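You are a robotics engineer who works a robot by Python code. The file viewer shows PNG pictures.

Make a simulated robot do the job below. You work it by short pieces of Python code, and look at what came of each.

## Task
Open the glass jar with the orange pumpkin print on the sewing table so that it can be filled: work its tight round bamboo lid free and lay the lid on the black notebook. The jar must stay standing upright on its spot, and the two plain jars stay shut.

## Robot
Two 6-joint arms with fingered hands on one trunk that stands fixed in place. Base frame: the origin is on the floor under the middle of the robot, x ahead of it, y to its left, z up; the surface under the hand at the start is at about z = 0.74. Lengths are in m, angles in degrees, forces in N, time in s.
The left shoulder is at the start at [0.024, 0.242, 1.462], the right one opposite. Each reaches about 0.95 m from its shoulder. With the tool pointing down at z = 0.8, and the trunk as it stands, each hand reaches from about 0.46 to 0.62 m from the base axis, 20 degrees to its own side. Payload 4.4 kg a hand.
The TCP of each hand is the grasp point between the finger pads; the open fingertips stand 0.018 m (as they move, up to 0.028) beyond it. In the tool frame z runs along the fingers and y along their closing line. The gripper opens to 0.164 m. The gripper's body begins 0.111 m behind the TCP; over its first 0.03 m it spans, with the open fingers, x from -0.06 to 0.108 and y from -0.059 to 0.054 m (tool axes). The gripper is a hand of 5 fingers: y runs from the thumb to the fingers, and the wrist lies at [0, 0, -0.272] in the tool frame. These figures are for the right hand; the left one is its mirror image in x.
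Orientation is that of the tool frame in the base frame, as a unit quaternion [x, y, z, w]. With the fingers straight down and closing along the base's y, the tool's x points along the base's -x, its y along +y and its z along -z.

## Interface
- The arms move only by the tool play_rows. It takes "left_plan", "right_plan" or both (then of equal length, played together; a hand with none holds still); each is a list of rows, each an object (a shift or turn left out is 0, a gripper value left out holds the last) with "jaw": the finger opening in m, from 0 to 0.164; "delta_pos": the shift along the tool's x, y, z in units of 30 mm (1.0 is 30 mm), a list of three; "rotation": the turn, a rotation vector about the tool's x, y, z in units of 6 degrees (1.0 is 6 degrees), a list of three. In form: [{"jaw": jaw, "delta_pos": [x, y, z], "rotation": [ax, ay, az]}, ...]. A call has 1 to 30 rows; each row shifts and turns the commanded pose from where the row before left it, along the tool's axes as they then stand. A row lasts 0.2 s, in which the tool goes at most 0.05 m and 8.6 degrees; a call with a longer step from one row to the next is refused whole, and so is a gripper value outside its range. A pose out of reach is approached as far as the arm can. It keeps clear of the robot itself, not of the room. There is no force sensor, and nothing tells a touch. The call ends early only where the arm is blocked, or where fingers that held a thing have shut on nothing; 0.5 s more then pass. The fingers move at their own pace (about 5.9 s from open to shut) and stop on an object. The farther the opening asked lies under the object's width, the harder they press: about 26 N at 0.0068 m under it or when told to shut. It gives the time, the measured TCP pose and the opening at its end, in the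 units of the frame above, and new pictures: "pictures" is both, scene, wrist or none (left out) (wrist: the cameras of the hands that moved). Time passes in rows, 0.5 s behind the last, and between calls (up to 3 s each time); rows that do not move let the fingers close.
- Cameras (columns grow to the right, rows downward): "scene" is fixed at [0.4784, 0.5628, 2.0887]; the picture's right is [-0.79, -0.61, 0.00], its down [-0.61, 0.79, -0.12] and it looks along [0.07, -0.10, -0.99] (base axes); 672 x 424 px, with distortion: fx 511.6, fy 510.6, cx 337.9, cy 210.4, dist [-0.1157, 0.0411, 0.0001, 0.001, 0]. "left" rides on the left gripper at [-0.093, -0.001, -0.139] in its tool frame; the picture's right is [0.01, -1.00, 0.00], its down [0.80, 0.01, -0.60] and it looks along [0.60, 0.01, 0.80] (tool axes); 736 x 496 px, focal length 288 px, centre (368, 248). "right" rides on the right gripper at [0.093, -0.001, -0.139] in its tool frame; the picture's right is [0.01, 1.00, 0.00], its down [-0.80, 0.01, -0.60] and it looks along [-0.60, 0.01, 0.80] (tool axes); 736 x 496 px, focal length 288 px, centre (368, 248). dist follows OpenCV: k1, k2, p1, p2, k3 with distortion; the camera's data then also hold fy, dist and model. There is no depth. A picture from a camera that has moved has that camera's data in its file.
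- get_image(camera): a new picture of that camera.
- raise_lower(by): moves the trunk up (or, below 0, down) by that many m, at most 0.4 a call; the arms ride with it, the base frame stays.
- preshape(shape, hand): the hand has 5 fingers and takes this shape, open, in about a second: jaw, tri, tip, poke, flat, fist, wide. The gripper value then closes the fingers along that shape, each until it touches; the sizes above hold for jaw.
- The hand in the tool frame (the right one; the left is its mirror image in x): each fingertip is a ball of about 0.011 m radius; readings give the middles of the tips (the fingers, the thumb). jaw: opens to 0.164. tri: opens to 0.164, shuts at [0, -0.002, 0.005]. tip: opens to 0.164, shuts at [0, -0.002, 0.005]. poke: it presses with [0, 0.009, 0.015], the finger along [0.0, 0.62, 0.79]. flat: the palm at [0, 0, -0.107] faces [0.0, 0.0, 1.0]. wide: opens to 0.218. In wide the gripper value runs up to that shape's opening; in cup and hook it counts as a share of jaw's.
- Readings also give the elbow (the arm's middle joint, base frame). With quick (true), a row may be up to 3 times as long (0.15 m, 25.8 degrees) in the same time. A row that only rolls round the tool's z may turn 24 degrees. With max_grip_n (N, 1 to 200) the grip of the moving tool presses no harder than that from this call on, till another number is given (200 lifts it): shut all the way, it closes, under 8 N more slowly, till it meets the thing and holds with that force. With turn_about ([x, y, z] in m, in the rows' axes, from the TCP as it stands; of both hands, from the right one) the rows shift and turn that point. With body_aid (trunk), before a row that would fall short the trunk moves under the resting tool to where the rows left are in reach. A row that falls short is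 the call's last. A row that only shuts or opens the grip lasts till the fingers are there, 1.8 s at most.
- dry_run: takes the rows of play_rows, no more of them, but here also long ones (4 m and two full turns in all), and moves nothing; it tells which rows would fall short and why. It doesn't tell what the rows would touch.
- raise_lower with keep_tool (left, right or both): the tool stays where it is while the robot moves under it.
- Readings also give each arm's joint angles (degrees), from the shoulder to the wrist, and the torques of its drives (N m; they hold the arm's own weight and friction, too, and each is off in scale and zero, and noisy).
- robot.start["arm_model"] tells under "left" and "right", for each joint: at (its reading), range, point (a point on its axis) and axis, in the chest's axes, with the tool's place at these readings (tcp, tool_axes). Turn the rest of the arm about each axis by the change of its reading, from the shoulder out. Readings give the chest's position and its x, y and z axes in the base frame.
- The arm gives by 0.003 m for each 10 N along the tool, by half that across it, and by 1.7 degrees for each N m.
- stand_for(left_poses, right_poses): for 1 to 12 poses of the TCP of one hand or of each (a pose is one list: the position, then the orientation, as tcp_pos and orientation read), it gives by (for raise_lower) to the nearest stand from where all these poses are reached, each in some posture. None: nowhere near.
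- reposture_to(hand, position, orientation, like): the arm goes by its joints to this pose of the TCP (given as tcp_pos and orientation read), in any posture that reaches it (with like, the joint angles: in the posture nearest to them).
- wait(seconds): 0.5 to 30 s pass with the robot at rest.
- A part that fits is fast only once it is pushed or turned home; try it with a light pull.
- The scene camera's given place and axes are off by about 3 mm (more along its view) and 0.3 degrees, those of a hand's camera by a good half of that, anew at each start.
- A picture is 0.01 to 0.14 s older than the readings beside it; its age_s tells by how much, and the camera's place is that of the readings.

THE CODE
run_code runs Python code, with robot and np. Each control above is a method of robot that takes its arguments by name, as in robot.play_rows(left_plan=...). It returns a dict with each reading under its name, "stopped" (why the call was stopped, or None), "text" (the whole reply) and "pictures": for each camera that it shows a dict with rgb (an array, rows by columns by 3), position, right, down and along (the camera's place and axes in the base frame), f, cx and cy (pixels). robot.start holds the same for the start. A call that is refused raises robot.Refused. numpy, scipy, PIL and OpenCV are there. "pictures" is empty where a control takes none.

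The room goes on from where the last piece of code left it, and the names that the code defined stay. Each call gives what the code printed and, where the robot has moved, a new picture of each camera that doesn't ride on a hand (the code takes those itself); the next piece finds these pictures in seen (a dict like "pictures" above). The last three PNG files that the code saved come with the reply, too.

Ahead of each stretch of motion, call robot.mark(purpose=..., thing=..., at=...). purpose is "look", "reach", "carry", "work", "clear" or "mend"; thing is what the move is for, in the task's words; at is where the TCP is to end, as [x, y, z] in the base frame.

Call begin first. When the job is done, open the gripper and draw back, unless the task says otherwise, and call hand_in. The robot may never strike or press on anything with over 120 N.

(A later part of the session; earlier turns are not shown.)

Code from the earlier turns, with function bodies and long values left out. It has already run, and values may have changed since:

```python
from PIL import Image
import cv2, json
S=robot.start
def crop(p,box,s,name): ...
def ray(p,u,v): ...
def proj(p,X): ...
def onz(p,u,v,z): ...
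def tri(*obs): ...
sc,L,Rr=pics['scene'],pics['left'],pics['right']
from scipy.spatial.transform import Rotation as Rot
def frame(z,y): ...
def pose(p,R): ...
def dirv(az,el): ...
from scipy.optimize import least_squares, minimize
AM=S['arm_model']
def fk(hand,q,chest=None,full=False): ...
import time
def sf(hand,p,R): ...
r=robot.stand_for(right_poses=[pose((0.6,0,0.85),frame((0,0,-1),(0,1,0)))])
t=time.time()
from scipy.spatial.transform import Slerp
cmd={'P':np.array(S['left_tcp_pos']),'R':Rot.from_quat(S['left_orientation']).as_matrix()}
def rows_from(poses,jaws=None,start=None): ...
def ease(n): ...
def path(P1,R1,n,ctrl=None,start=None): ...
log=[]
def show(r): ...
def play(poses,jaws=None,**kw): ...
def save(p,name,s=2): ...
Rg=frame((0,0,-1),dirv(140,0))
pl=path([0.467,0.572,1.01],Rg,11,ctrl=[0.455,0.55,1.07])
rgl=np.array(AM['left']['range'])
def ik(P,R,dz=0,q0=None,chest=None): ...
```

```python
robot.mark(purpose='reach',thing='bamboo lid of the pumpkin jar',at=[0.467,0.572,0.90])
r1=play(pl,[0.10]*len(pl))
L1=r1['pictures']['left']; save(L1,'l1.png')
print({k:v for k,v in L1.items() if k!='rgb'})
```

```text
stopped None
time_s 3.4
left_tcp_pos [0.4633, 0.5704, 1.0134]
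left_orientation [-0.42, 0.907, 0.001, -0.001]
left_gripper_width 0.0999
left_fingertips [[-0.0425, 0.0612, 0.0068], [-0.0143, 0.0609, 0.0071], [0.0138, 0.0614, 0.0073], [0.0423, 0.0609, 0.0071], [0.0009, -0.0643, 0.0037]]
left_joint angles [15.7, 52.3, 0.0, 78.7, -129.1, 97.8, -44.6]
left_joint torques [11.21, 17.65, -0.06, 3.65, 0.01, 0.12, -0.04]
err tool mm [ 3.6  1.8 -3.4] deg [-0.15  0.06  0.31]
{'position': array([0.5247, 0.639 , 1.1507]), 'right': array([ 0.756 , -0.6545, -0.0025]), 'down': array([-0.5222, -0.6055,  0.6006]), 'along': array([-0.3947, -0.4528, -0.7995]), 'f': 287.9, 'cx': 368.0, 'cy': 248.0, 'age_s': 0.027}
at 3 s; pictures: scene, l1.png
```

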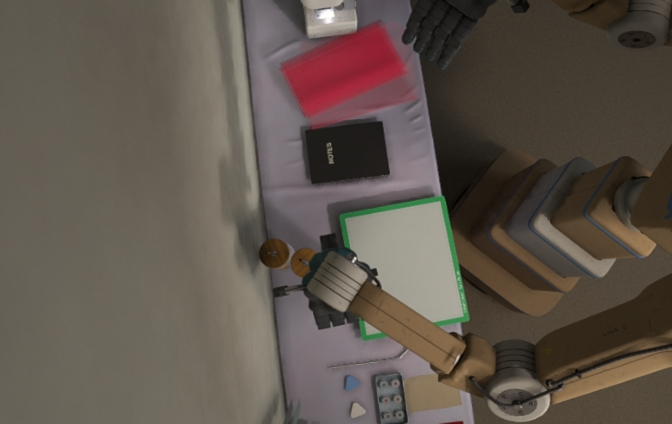

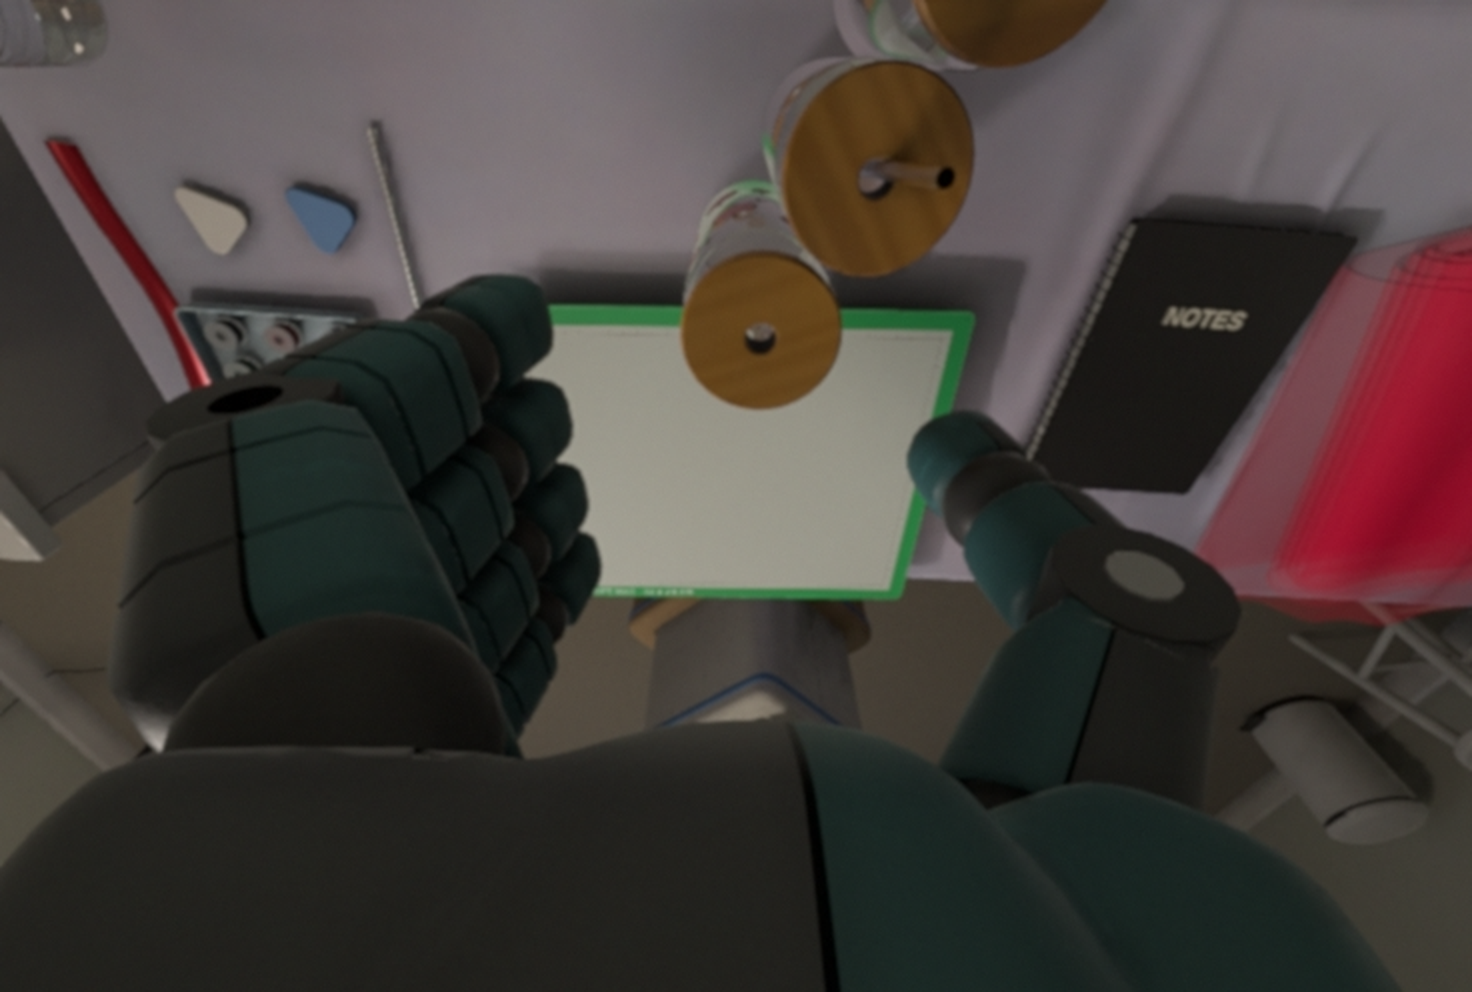

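```python
def avg(cam,n=6):
    ps=[robot.get_image(camera=cam)['pictures'][cam] for _ in range(n)]
    p=dict(ps[-1]); p['rgb']=np.mean([q['rgb'].astype(float) for q in ps],0).round().astype(np.uint8); return p
L1=avg('left'); sc1=avg('scene',4)
print(L1['position'])
def crop(p,box,s,name,g=1.0):
    a=np.clip(p['rgb'].astype(float)*g,0,255).astype(np.uint8)
    im=Image.fromarray(a).crop(box); im=im.resize((im.width*s,im.height*s),Image.BICUBIC); im.save(name)
crop(L1,(320,20,500,220),6,'a.png',1.5)
from scipy.ndimage import map_coordinates
def edgepts(p,c,rmin,rmax,angs):
    a=p['rgb'].astype(float); m=a[...,0]-a[...,2]; out=[]
    for t in np.radians(angs):
        rs=np.arange(rmin,rmax,0.1); u=c[0]+rs*np.cos(t); v=c[1]+rs*np.sin(t)
        ok=(v>1)&(u>1)&(v<m.shape[0]-2)&(u<m.shape[1]-2); 
        val=map_coordinates(m,[v[ok],u[ok]],order=1)
        idx=np.where(val<28)[0]
        if len(idx)==0 or idx[0]<40 or idx[0]+30>=len(val): continue
        i=idx[0]; th=(val[i-40:i-25].mean()+val[i+20:i+30].mean())/2
        j=i-40+np.argmax(val[i-40:i+30]<th); out.append((u[j],v[j]))
    return np.array(out)
e0=edgepts(L,(208,41),14,60,np.arange(0,360,6)); e1=edgepts(L1,(380,169),14,60,np.r_[np.arange(0,280,6),np.arange(325,360,6)])
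def fitc(obs,x0):
    def f(x): return np.concatenate([[np.linalg.norm(onz(p,u,v,x[2])[:2]-x[:2])-x[3] for u,v in e] for p,e in obs])
    s=least_squares(f,x0,loss='soft_l1',f_scale=0.0005); return s.x,np.std(s.fun)
print(fitc([(L,e0),(L1,e1)],[0.467,0.572,0.89,0.035]))
print('hole',tri((L,150+407/7-.5,289/7-.5),(L1,379.5,168.5)))
print('board near-right',tri((L,966/2,222/2),(L1,903/2,600/2)))
print('straw end',tri((L,333/2,264/2),(L1,373/2,122/2)))
print('board far-right',tri((L1,975/2,311/2),(Rr,556+570/6,447/6)))
print('nb far-left',tri((L1,1136/2,218/2),(Rr,1191/2,290/2)))
print('nb near-right',tri((L1,1187/2,492/2),(Rr,917/2,233/2)))
print('straw top',tri((L1,945/2,177/2),(sc,240+421/7+4.8,190+489/7)))
```

```text
[0.5247 0.639  1.1507]
(array([0.4699, 0.563 , 0.9138, 0.0346]), np.float64(0.0010720868455379082))
hole (array([0.4694, 0.563 , 0.9143]), [0.0014, 0.0014])
board near-right (array([0.3745, 0.2277, 0.772 ]), [0.0025, 0.0025])
straw end (array([0.3358, 0.7643, 0.7299]), [0.0004, 0.0004])
board far-right (array([0.5569, 0.4345, 0.7672]), [0.0013, 0.0013])
nb far-left (array([0.6647, 0.4139, 0.7513]), [0.0, 0.0])
nb near-right (array([0.6225, 0.1628, 0.7512]), [0.0019, 0.0019])
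straw top (array([0.5511, 0.5848, 0.9772]), [0.0005, 0.0005])
at 3 s; pictures: a.png
```

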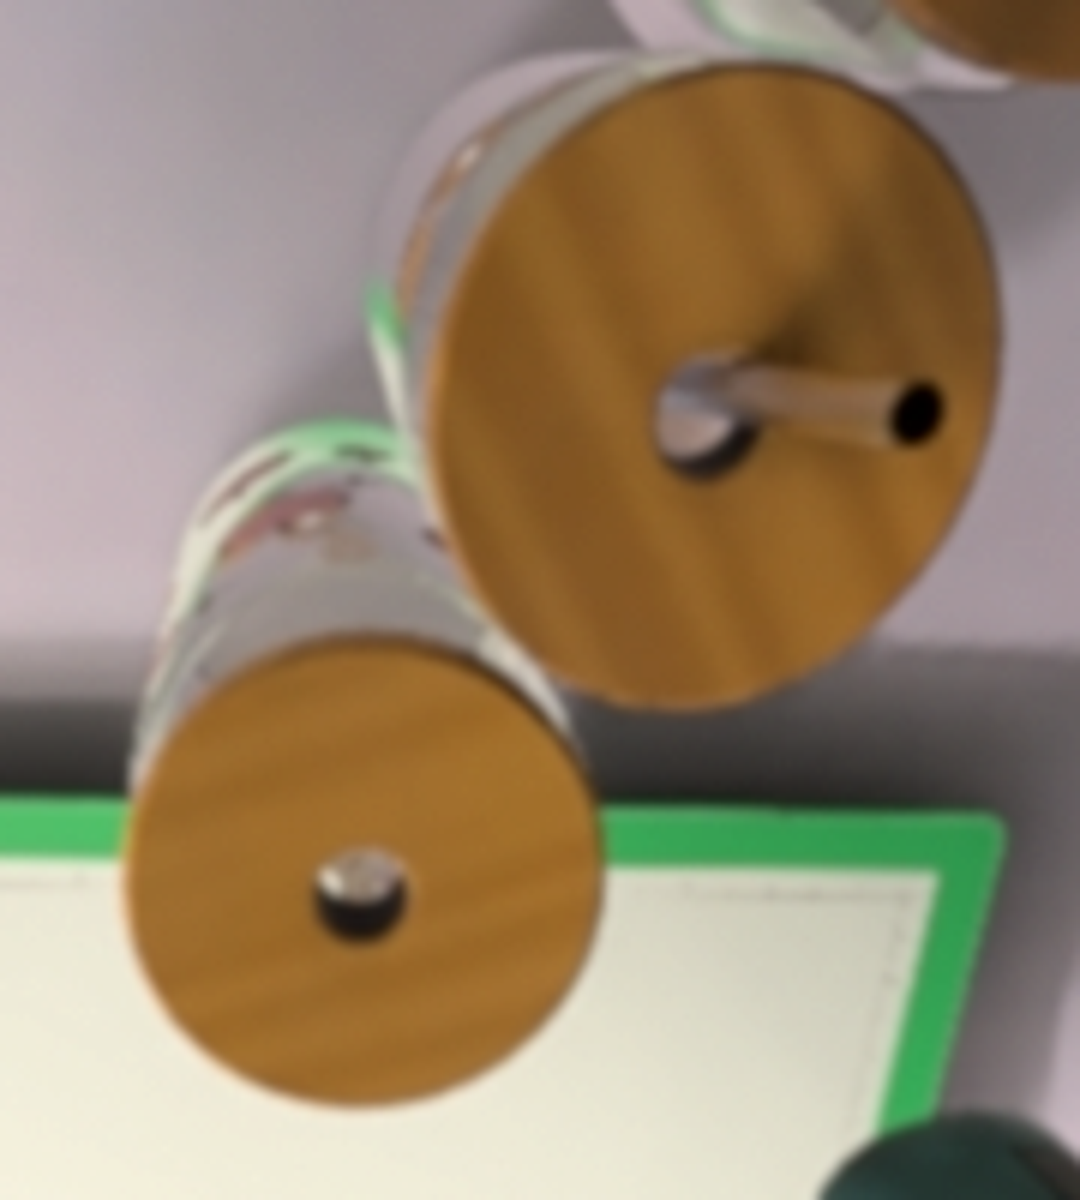

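```python
cmd['P']=np.array(r1['left_tcp_pos'])
robot.mark(purpose='reach',thing='bamboo lid of the pumpkin jar',at=[0.4695,0.5635,0.917])
pl=path([0.4695,0.5635,0.945],Rg,6,ctrl=[0.469,0.564,0.985])
r2=play(pl,[0.086]*len(pl))
L2=avg('left'); save(L2,'l2.png'); crop(L2,(240,70,540,320),4,'a.png',1.5)
print({k:v for k,v in L2.items() if k!='rgb'})
```

```text
stopped None
time_s 4.9
left_tcp_pos [0.4708, 0.5641, 0.9432]
left_orientation [-0.42, 0.908, 0.001, -0.002]
left_gripper_width 0.0856
left_fingertips [[-0.043, 0.0541, 0.0066], [-0.0133, 0.0537, 0.0068], [0.0139, 0.0539, 0.007], [0.0427, 0.054, 0.007], [0.0007, -0.0569, 0.0047]]
left_joint angles [16.4, 45.3, 0.0, 70.5, -136.3, 91.6, -49.2]
left_joint torques [10.89, 16.44, -0.16, 4.05, -0.06, -0.02, -0.01]
err tool mm [-1.3 -0.6  1.8] deg [-0.2   0.16  0.35]
{'position': array([0.5314, 0.6324, 1.0825]), 'right': array([ 0.7558, -0.6548, -0.002 ]), 'down': array([-0.5218, -0.6042,  0.6023]), 'along': array([-0.3955, -0.4542, -0.7982]), 'f': 287.9, 'cx': 368.0, 'cy': 248.0, 'age_s': 0.026}
at 5 s; pictures: scene, l2.png, a.png
```

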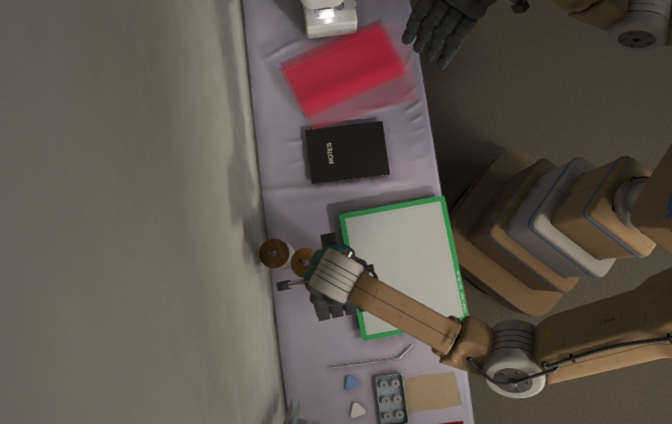

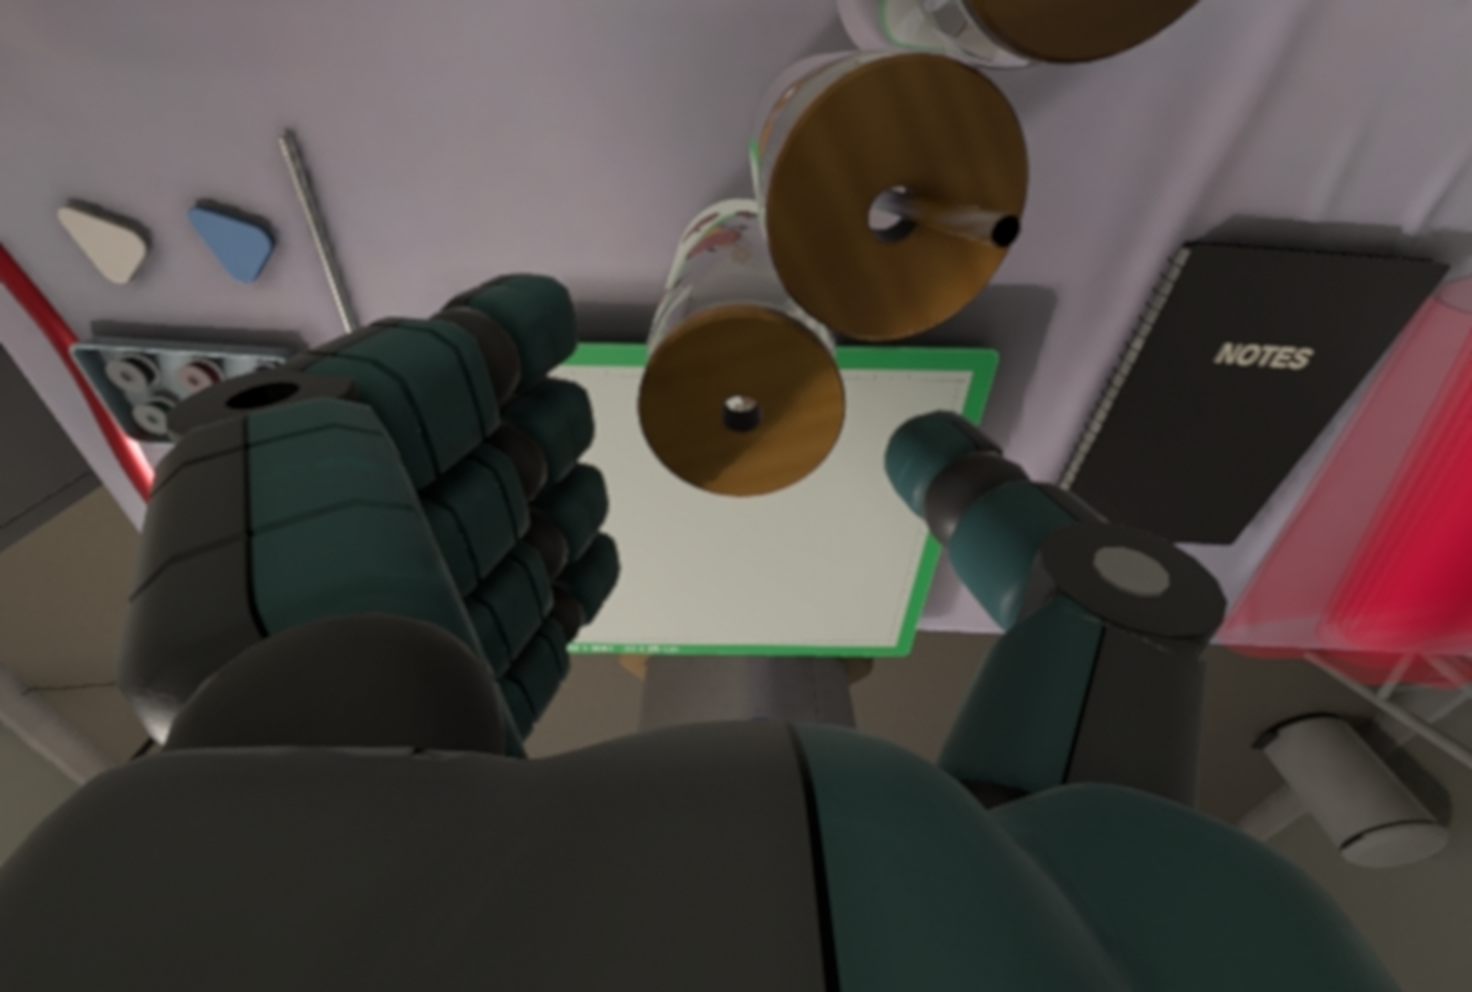

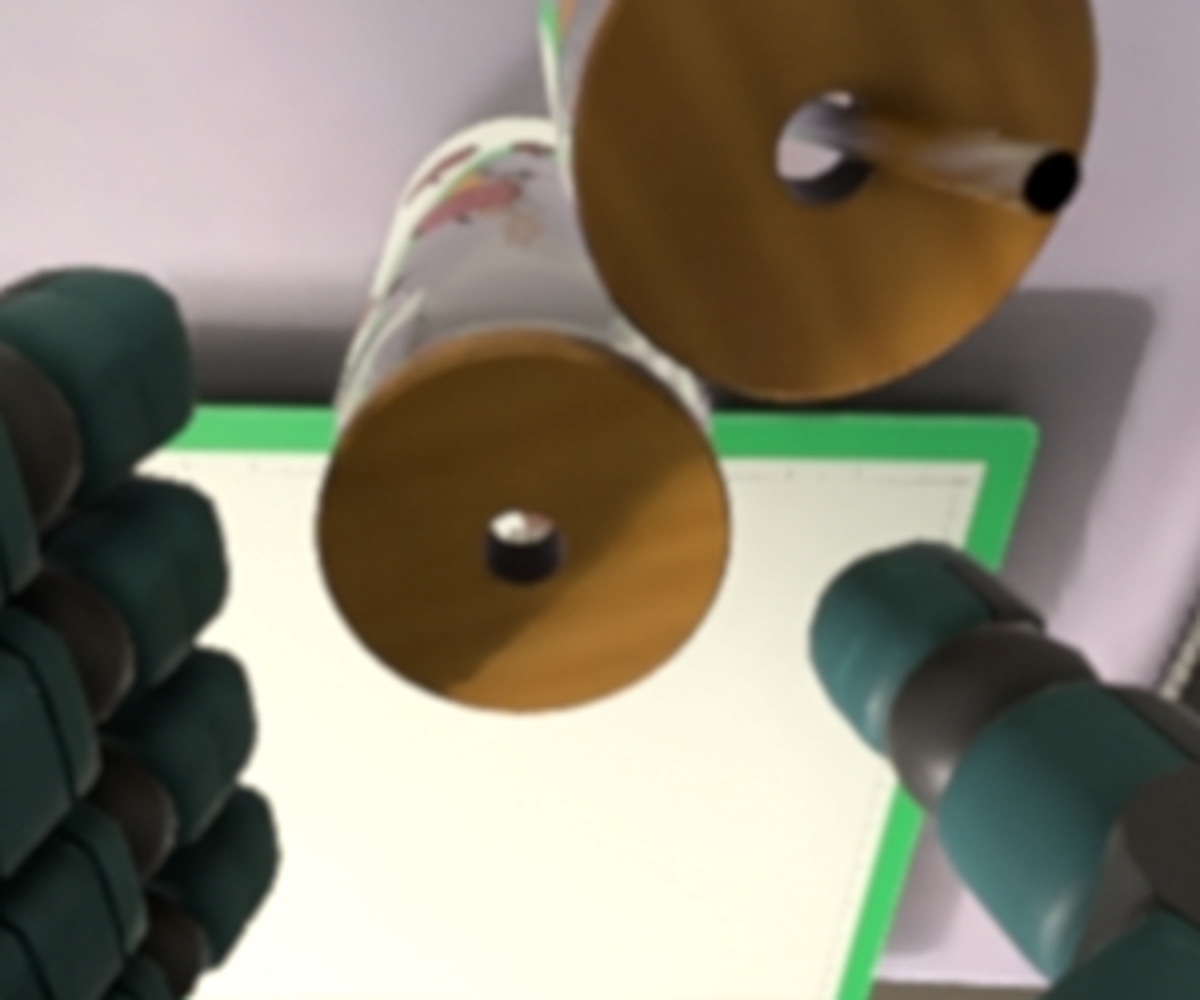

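```python
def edgeb(p,c,rmin,rmax,angs):
    m=p['rgb'].astype(float)[...,2]; out=[]
    for t in np.radians(angs):
        rs=np.arange(rmin,rmax,0.1); u=c[0]+rs*np.cos(t); v=c[1]+rs*np.sin(t)
        if v.min()<1: continue
        val=map_coordinates(m,[v,u],order=3); g=np.convolve(np.gradient(val),np.ones(11)/11,'same')
        j=np.argmax(g); out.append((u[j],v[j]))
    return np.array(out)
e0=edgeb(L,(208,41),20,50,np.arange(80,215,5)); e1=edgeb(L1,(380,169),28,46,np.arange(5,176,5)); e2=edgeb(L2,(370.5,206.5),35,58,np.arange(5,176,5))
print(fitc([(L,e0),(L1,e1),(L2,e2)],[0.467,0.572,0.91,0.035]))
print(fitc([(L1,e1),(L2,e2)],[0.467,0.572,0.91,0.035]))
print(fitc([(L,e0),(L2,e2)],[0.467,0.572,0.91,0.035]))
print('hole',tri((L,150+407/7-.5,289/7-.5),(L2,240+524/4-.5,70+547/4-.5)),tri((L1,379.7,168.7),(L2,240+524/4-.5,70+547/4-.5)))
def circ(c,r,n=90,R=np.eye(3)):
    t=np.linspace(0,2*np.pi,n); return np.array(c)+(R@np.stack([r*np.cos(t),r*np.sin(t),0*t])).T
def overlay(p,box,s,name,curves,g=1.6):
    a=np.clip(p['rgb'].astype(float)*g,0,255).astype(np.uint8)
    im=Image.fromarray(a).crop(box); im=np.array(im.resize((im.width*s,im.height*s),Image.BICUBIC))
    for X,col in curves:
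        for u,v in proj(p,X): cv2.circle(im,(int(round((u+.5-box[0])*s)),int(round((v+.5-box[1])*s))),1 if len(X)>10 else 4,col,-1)
    Image.fromarray(im).save(name)
x,_=fitc([(L,e0),(L2,e2)],[0.467,0.572,0.91,0.035])
def tips(r):
    return np.array(r['left_tcp_pos'])+np.array(r['left_fingertips'])@Rot.from_quat(r['left_orientation']).as_matrix().T
overlay(L2,(250,85,510,265),5,'a.png',[(circ(x[:3],x[3]),(255,0,0)),(circ(x[:3]-[0,0,0.008],x[3]),(0,0,255)),(circ([x[0],x[1],0.74],x[3]),(255,255,0)),(tips(r2),(255,0,255))])
crop(L2,(310,130,430,230),10,'b.png',1.8)
Rm=Rot.from_quat(r2['left_orientation']).as_matrix(); print('tcp from cam',L2['position']-Rm@np.array([-0.093,-0.001,-0.139]))
```

```text
(array([0.4719, 0.5629, 0.9155, 0.0343]), np.float64(0.0009675312794295191))
(array([0.4718, 0.5623, 0.9154, 0.0338]), np.float64(0.00030503493596485177))
(array([0.471 , 0.5626, 0.9107, 0.037 ]), np.float64(0.0010002014015457654))
hole (array([0.47  , 0.5624, 0.9146]), [0.0021, 0.0021]) (array([0.4704, 0.5608, 0.911 ]), [0.0006, 0.0006])
tcp from cam [0.4698 0.5622 0.9438]
at 5 s; pictures: a.png, b.png
```

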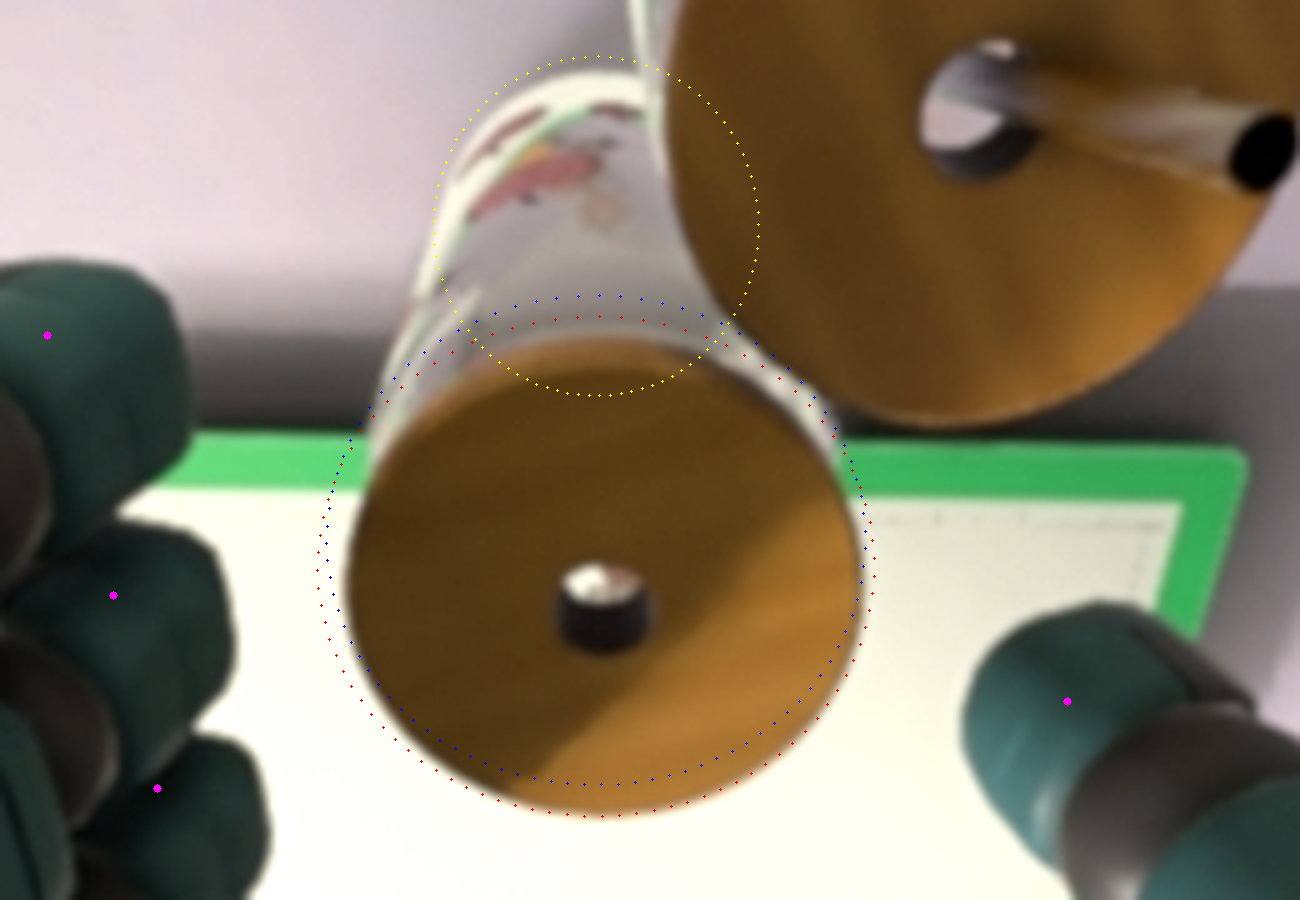

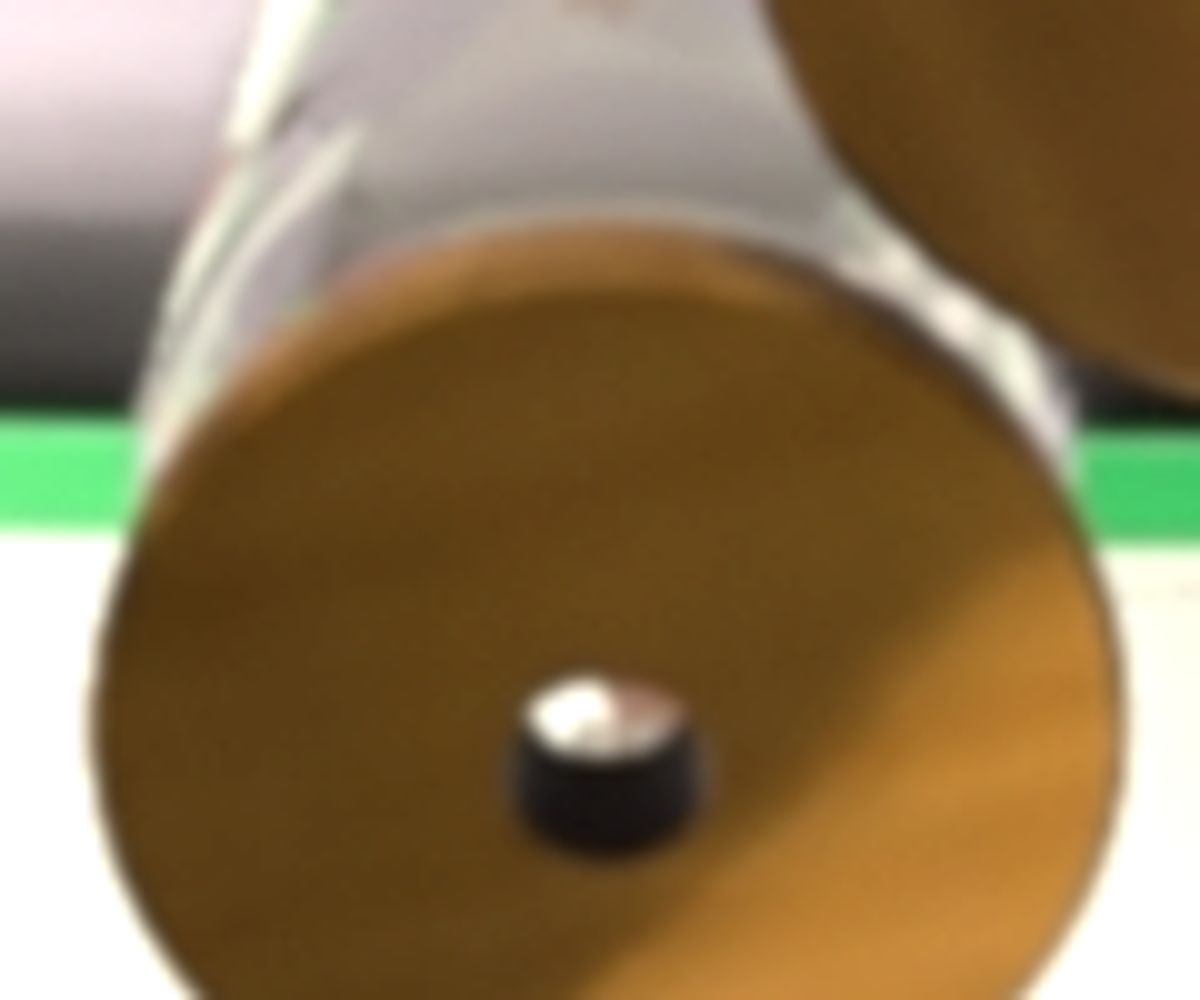

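```python
def lin(p,w): return ((p['rgb']/255.)**2.2)@np.array(w,float)
def edge50(m,pts,nrm,h=4.0,minc=0.01):
    out=[]
    for (u,v),n in zip(pts,nrm):
        s=np.arange(-h,h+.01,0.1); U,V=u+s*n[0],v+s*n[1]
        if V.min()<1: continue
        val=map_coordinates(m,[V,U],order=3); a,b=val[:10].mean(),val[-10:].mean()
        if abs(a-b)<minc: continue
        t=(val-a)/(b-a); j=np.argmax(t>0.5); s0=s[j-1]+0.1*(0.5-t[j-1])/(t[j]-t[j-1]); out.append((u+s0*n[0],v+s0*n[1]))
    return np.array(out)
def refine(p,e,c,w,h=4.0):
    for _ in range(2):
        n=e-np.array(c); n/=np.linalg.norm(n,axis=1)[:,None]; e=edge50(lin(p,w),e,n,h,0.005)
    return e
X0=np.array([0.4705,0.562,0.913])
def arc(p,a0,a1):
    e=proj(p,circ(X0,0.034,120)); c=proj(p,X0)[0]; a=np.degrees(np.arctan2(*(e-c).T[::-1])); return e[((a-a0)%360)<(a1-a0)],c
E={}
for k,p,a0,a1 in [('L',L,70,225),('L1',L1,0,180),('L2',L2,-15,195)]:
    e,c=arc(p,a0,a1); E[k]=refine(p,refine(p,e,c,[0,0,1],7),c,[0,0,1])
c=np.array([240+666/7-.5,190+597/7-.5]); t=np.radians(np.r_[np.arange(45,170,5),np.arange(225,310,5)])
E['sc']=refine(sc,c+15*np.stack([np.cos(t),np.sin(t)],1),c,[0,0,1],3.5)
H={'L':(150+407/7-.5,289/7-.5),'L1':(379.7,168.7),'L2':(310+609/10-.5,130+769/10-.5),'sc':tuple(c)}
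PP={'L':L,'L1':L1,'L2':L2,'sc':sc}
for z in [0.908,0.911,0.914,0.917]:
    for k,p in PP.items():
        Q=np.array([onz(p,u,v,z)[:2] for u,v in E[k]]); hq=onz(p,*H[k],z)[:2]
        s=least_squares(lambda x:np.r_[np.linalg.norm(Q-x[:2],axis=1)-x[2],3*(x[:2]-hq)],[0.47,0.562,0.034])
        print(z,k,s.x[:2],round(s.x[2]*1000,2),hq,round(np.std(s.fun)*1000,2))
```

```text
0.908 L [0.4682 0.5664] 34.92 [0.468  0.5663] 0.16
0.908 L1 [0.4696 0.5602] 35.2 [0.4693 0.5604] 0.13
0.908 L2 [0.4694 0.5589] 35.72 [0.4695 0.559 ] 0.08
0.908 sc [0.4818 0.5718] 34.92 [0.4811 0.5715] 0.92
0.911 L [0.4682 0.5651] 34.62 [0.468  0.5649] 0.16
0.911 L1 [0.4703 0.5612] 34.77 [0.47   0.5614] 0.13
0.911 L2 [0.4705 0.5602] 35.1 [0.4706 0.5603] 0.08
0.911 sc [0.4818 0.5718] 34.84 [0.4811 0.5715] 0.92
0.914 L [0.4683 0.5637] 34.33 [0.4681 0.5635] 0.16
0.914 L1 [0.4709 0.5622] 34.33 [0.4707 0.5623] 0.13
0.914 L2 [0.4715 0.5615] 34.49 [0.4717 0.5615] 0.08
0.914 sc [0.4818 0.5718] 34.75 [0.4811 0.5714] 0.92
0.917 L [0.4683 0.5623] 34.03 [0.4681 0.5622] 0.16
0.917 L1 [0.4716 0.5631] 33.9 [0.4714 0.5633] 0.13
0.917 L2 [0.4726 0.5627] 33.87 [0.4727 0.5628] 0.08
0.917 sc [0.4818 0.5718] 34.66 [0.4811 0.5714] 0.91
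at 5 s; pictures: none, as the robot has not moved
```

```python
cmd['P']=np.array([0.4698,0.5622,0.9438])
G=np.array([0.4708,0.5618,0.914])
robot.mark(purpose='reach',thing='bamboo lid of the pumpkin jar',at=G.tolist())
pl=path(G,Rg,4)
r3=play(pl,[0.08]*len(pl))
L3=avg('left'); crop(L3,(240,90,540,320),4,'a.png',1.6)
Rm=Rot.from_quat(r3['left_orientation']).as_matrix(); print('tcp from cam',L3['position']-Rm@np.array([-0.093,-0.001,-0.139]))
X0=np.array([0.4713,0.5613,0.9135])
overlay(L3,(270,130,490,310),6,'b.png',[(circ(X0,0.0346),(255,0,0)),(circ(X0-[0,0,0.0115],0.0346),(0,0,255))])
```

```text
stopped None
time_s 6.1
left_tcp_pos [0.472, 0.5631, 0.9132]
left_orientation [-0.42, 0.907, 0.001, -0.002]
left_gripper_width 0.0789
left_fingertips [[-0.043, 0.0508, 0.0073], [-0.0137, 0.0505, 0.0073], [0.0137, 0.0515, 0.007], [0.0438, 0.0509, 0.0065], [-0.0002, -0.0531, 0.004]]
left_joint angles [17.1, 42.7, 0.0, 65.8, -138.8, 88.1, -51.4]
left_joint torques [11.18, 15.72, 0.01, 4.33, -0.1, 0.02, -0.01]
err tool mm [-1.8 -0.1  0.8] deg [-0.2   0.16  0.31]
tcp from cam [0.4709 0.5619 0.9134]
at 6 s; pictures: scene, a.png, b.png
```

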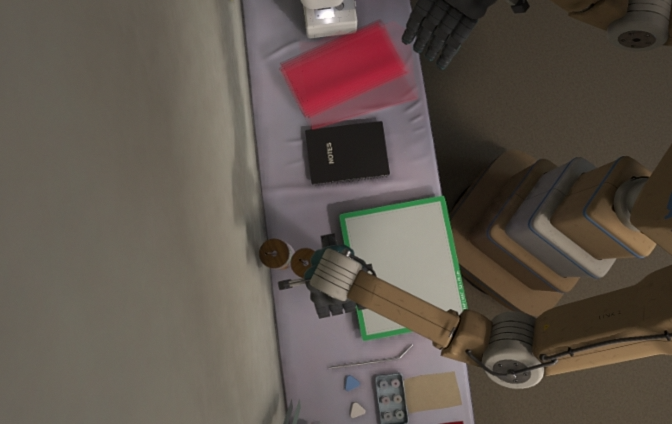

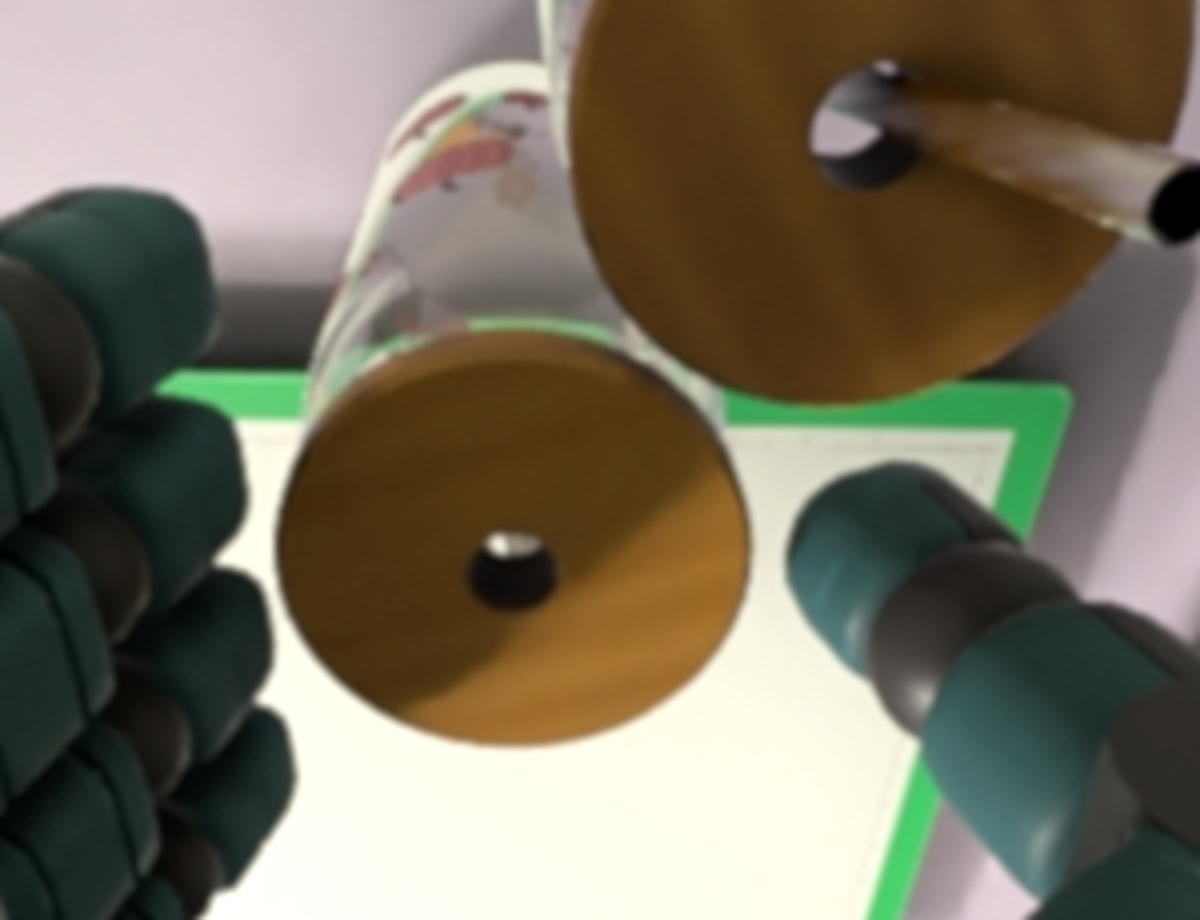

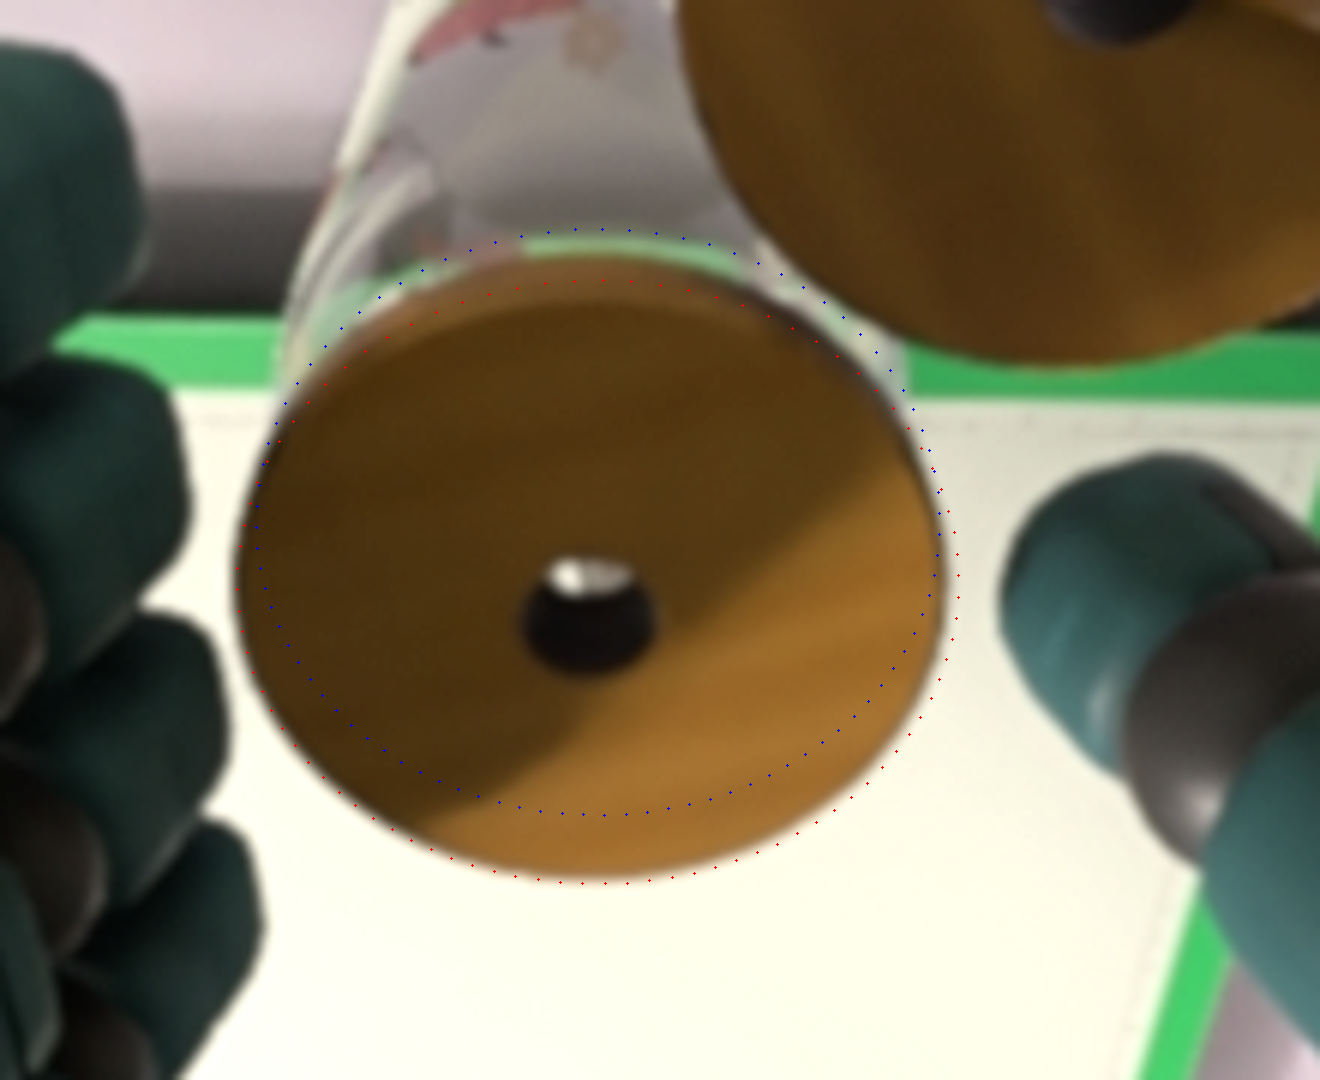

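```python
r4=play([(cmd['P'],cmd['R'])],[0.058])
def tcpcam(p,r): return p['position']-Rot.from_quat(r['left_orientation']).as_matrix()@np.array([-0.093,-0.001,-0.139])
L4=avg('left'); crop(L4,(240,90,540,320),4,'a.png',1.6); print(tcpcam(L4,r4))
print(r4['text'])
```

```text
stopped None
time_s 7.6
left_tcp_pos [0.4719, 0.5632, 0.913]
left_orientation [-0.42, 0.907, 0.001, -0.001]
left_gripper_width 0.0616
left_fingertips [[-0.043, 0.0428, 0.0058], [-0.0138, 0.0435, 0.0057], [0.0145, 0.0427, 0.0068], [0.0432, 0.0427, 0.006], [-0.0006, -0.0435, 0.0029]]
left_joint angles [17.0, 42.7, 0.0, 65.9, -138.8, 88.1, -51.4]
left_joint torques [11.6, 16.18, 0.06, 4.5, -0.05, 0.0, -0.07]
err tool mm [-1.8  0.1  1. ] deg [-0.15  0.06  0.31]
[0.4711 0.5621 0.913 ]
time_s: 7.6
left_tcp_pos: [0.4719, 0.5632, 0.913]
left_orientation: [-0.42, 0.907, 0.001, -0.001]
left_gripper_width: 0.0616
left_shape: jaw
left_fingertips: [[-0.043, 0.0428, 0.0058], [-0.0138, 0.0435, 0.0057], [0.0145, 0.0427, 0.0068], [0.0432, 0.0427, 0.006], [-0.0006, -0.0435, 0.0029]]
left_joint angles: [17.0, 42.7, 0.0, 65.9, -138.8, 88.1, -51.4]
left_joint torques: [11.6, 16.18, 0.06, 4.5, -0.05, 0.0, -0.07]
left_elbow: [0.1494, 0.4771, 1.2249]
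right_tcp_pos: [0.6031, 0.0112, 1.1312]
right_orientation: [0.001, 1.0, -0.001, -0.002]
right_gripper_width: 0.164
right_shape: jaw
right_fingertips: [[0.0435, 0.0929, 0.0067], [0.014, 0.0925, 0.0069], [-0.0139, 0.0928, 0.0063], [-0.0424, 0.0931, 0.007], [-0.0007, -0.0957, 0.0044]]
right_joint angles: [57.7, -11.4, 0.0, 63.2, 1.0, -116.9, -65.5]
right_joint torques: [15.68, 0.47, 0.76, 10.45, 0.39, 0.3, 0.16]
right_elbow: [0.3158, -0.1166, 1.2883]
left joints allow a turn about the tool's z of: [120.0, -220.0]
trunk travel left (down, up): [-0.713, 0.029]
chest position: [0.0103, 0.0064, 1.4597]
chest axes: [[1.0, 0.0, -0.0067], [0.0, 1.0, -0.004], [0.0067, 0.004, 1.0]]
at 8 s; pictures: scene, a.png
```

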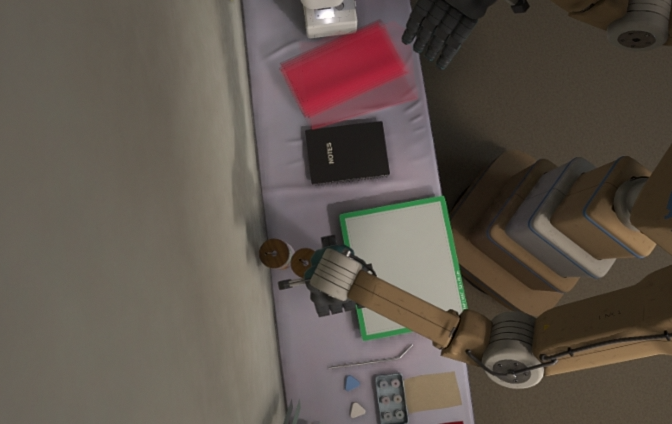

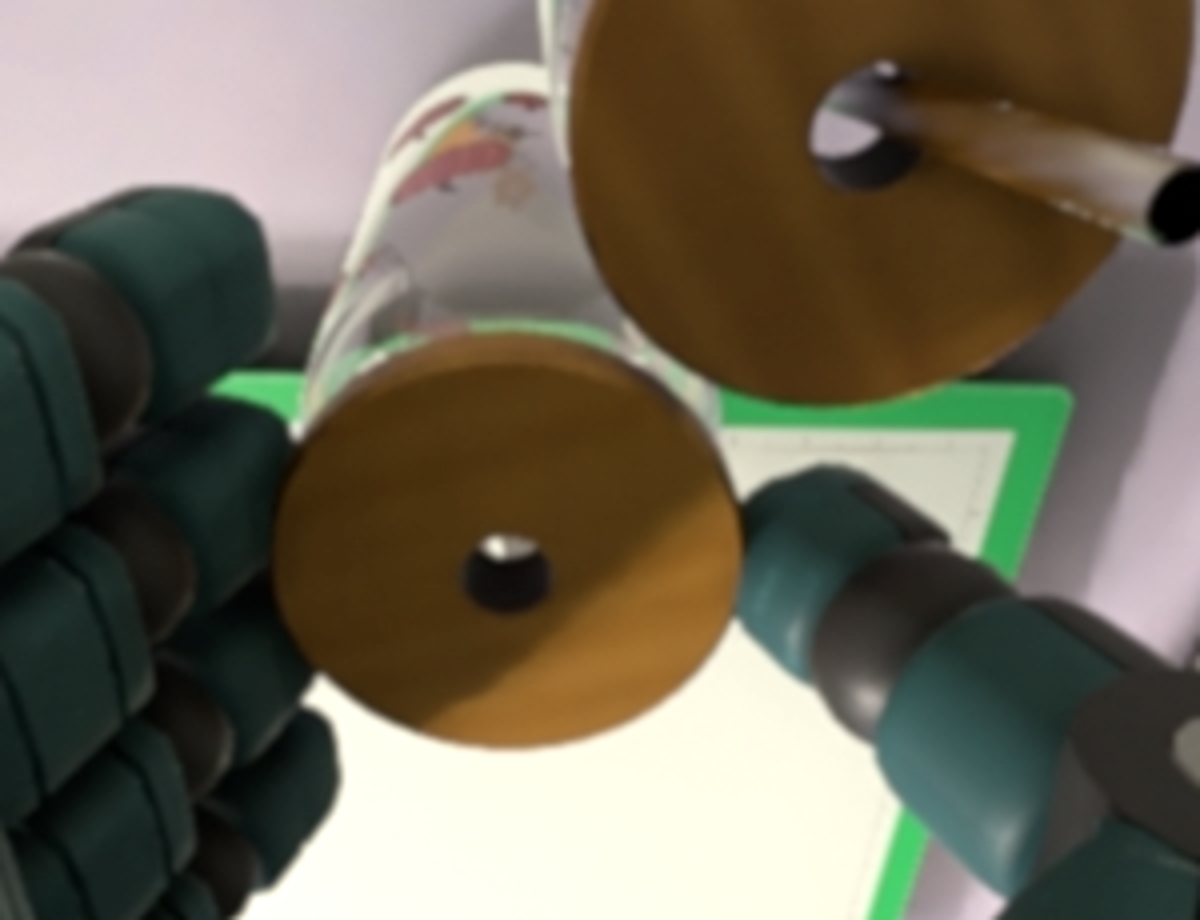

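```python
G0=cmd['P'].copy()
def rock(th,press,piv=(0,-0.033,0.011),tw=0,side=0):
    # th>0 lifts the finger side about the rim point piv; press is down in m
    piv=np.array(piv); Rl=Rot.from_euler('x',-th,degrees=True).as_matrix()
    Rt=Rot.from_euler('z',tw,degrees=True).as_matrix()
    return G0+Rg@(Rt@(piv-Rl@piv)+[0,side,press]),Rg@Rt@Rl
pl=[rock(0,0.0015),rock(0.2,0.003),rock(1,0.0035),rock(2,0.0035),rock(3,0.0035),rock(4,0.0035)]
robot.mark(purpose='work',thing='bamboo lid of the pumpkin jar',at=pl[-1][0].tolist())
r5=play(pl,[0.054]*len(pl))
def look(r,name='a.png'):
    p=avg('left',4); print('tcp by cam',tcpcam(p,r),'cmd',cmd['P'],'err mm',(cmd['R'].T@(tcpcam(p,r)-cmd['P'])*1000).round(1))
    overlay(p,(240,80,540,320),4,name,[(circ(Xl,0.0342),(255,0,0)),(circ([Xl[0],Xl[1],0.74],0.034),(0,0,255))]); return p
Xl=onz(L4,240+508/4-.5,90+574/4-.5,0.9125); print(Xl)
L5=look(r5)
overlay(L4,(240,80,540,320),4,'b.png',[(circ(Xl,0.0342),(255,0,0)),(circ([Xl[0],Xl[1],0.74],0.034),(0,0,255))])
```

```text
stopped None
time_s 9.3
left_tcp_pos [0.4726, 0.5617, 0.9143]
left_orientation [-0.421, 0.906, 0.03, -0.014]
left_gripper_width 0.0616
left_fingertips [[-0.043, 0.0428, 0.0058], [-0.0138, 0.0435, 0.0057], [0.0145, 0.0427, 0.0068], [0.0432, 0.0427, 0.006], [-0.0003, -0.0431, 0.0017]]
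left_joint angles [19.1, 40.9, 0.0, 64.5, -143.7, 90.6, -50.9]
left_joint torques [10.56, 15.57, -0.06, 3.48, -0.57, 0.55, -0.1]
err tool mm [-1.1 -0.5 -1.6] deg [ 0.2  -0.    0.15]
[0.4697 0.5619 0.9125]
tcp by cam [0.4705 0.56   0.9143] cmd [0.4714 0.5613 0.9128] err mm [ 1.6 -0.  -1.5]
at 9 s; pictures: scene, a.png, b.png
```

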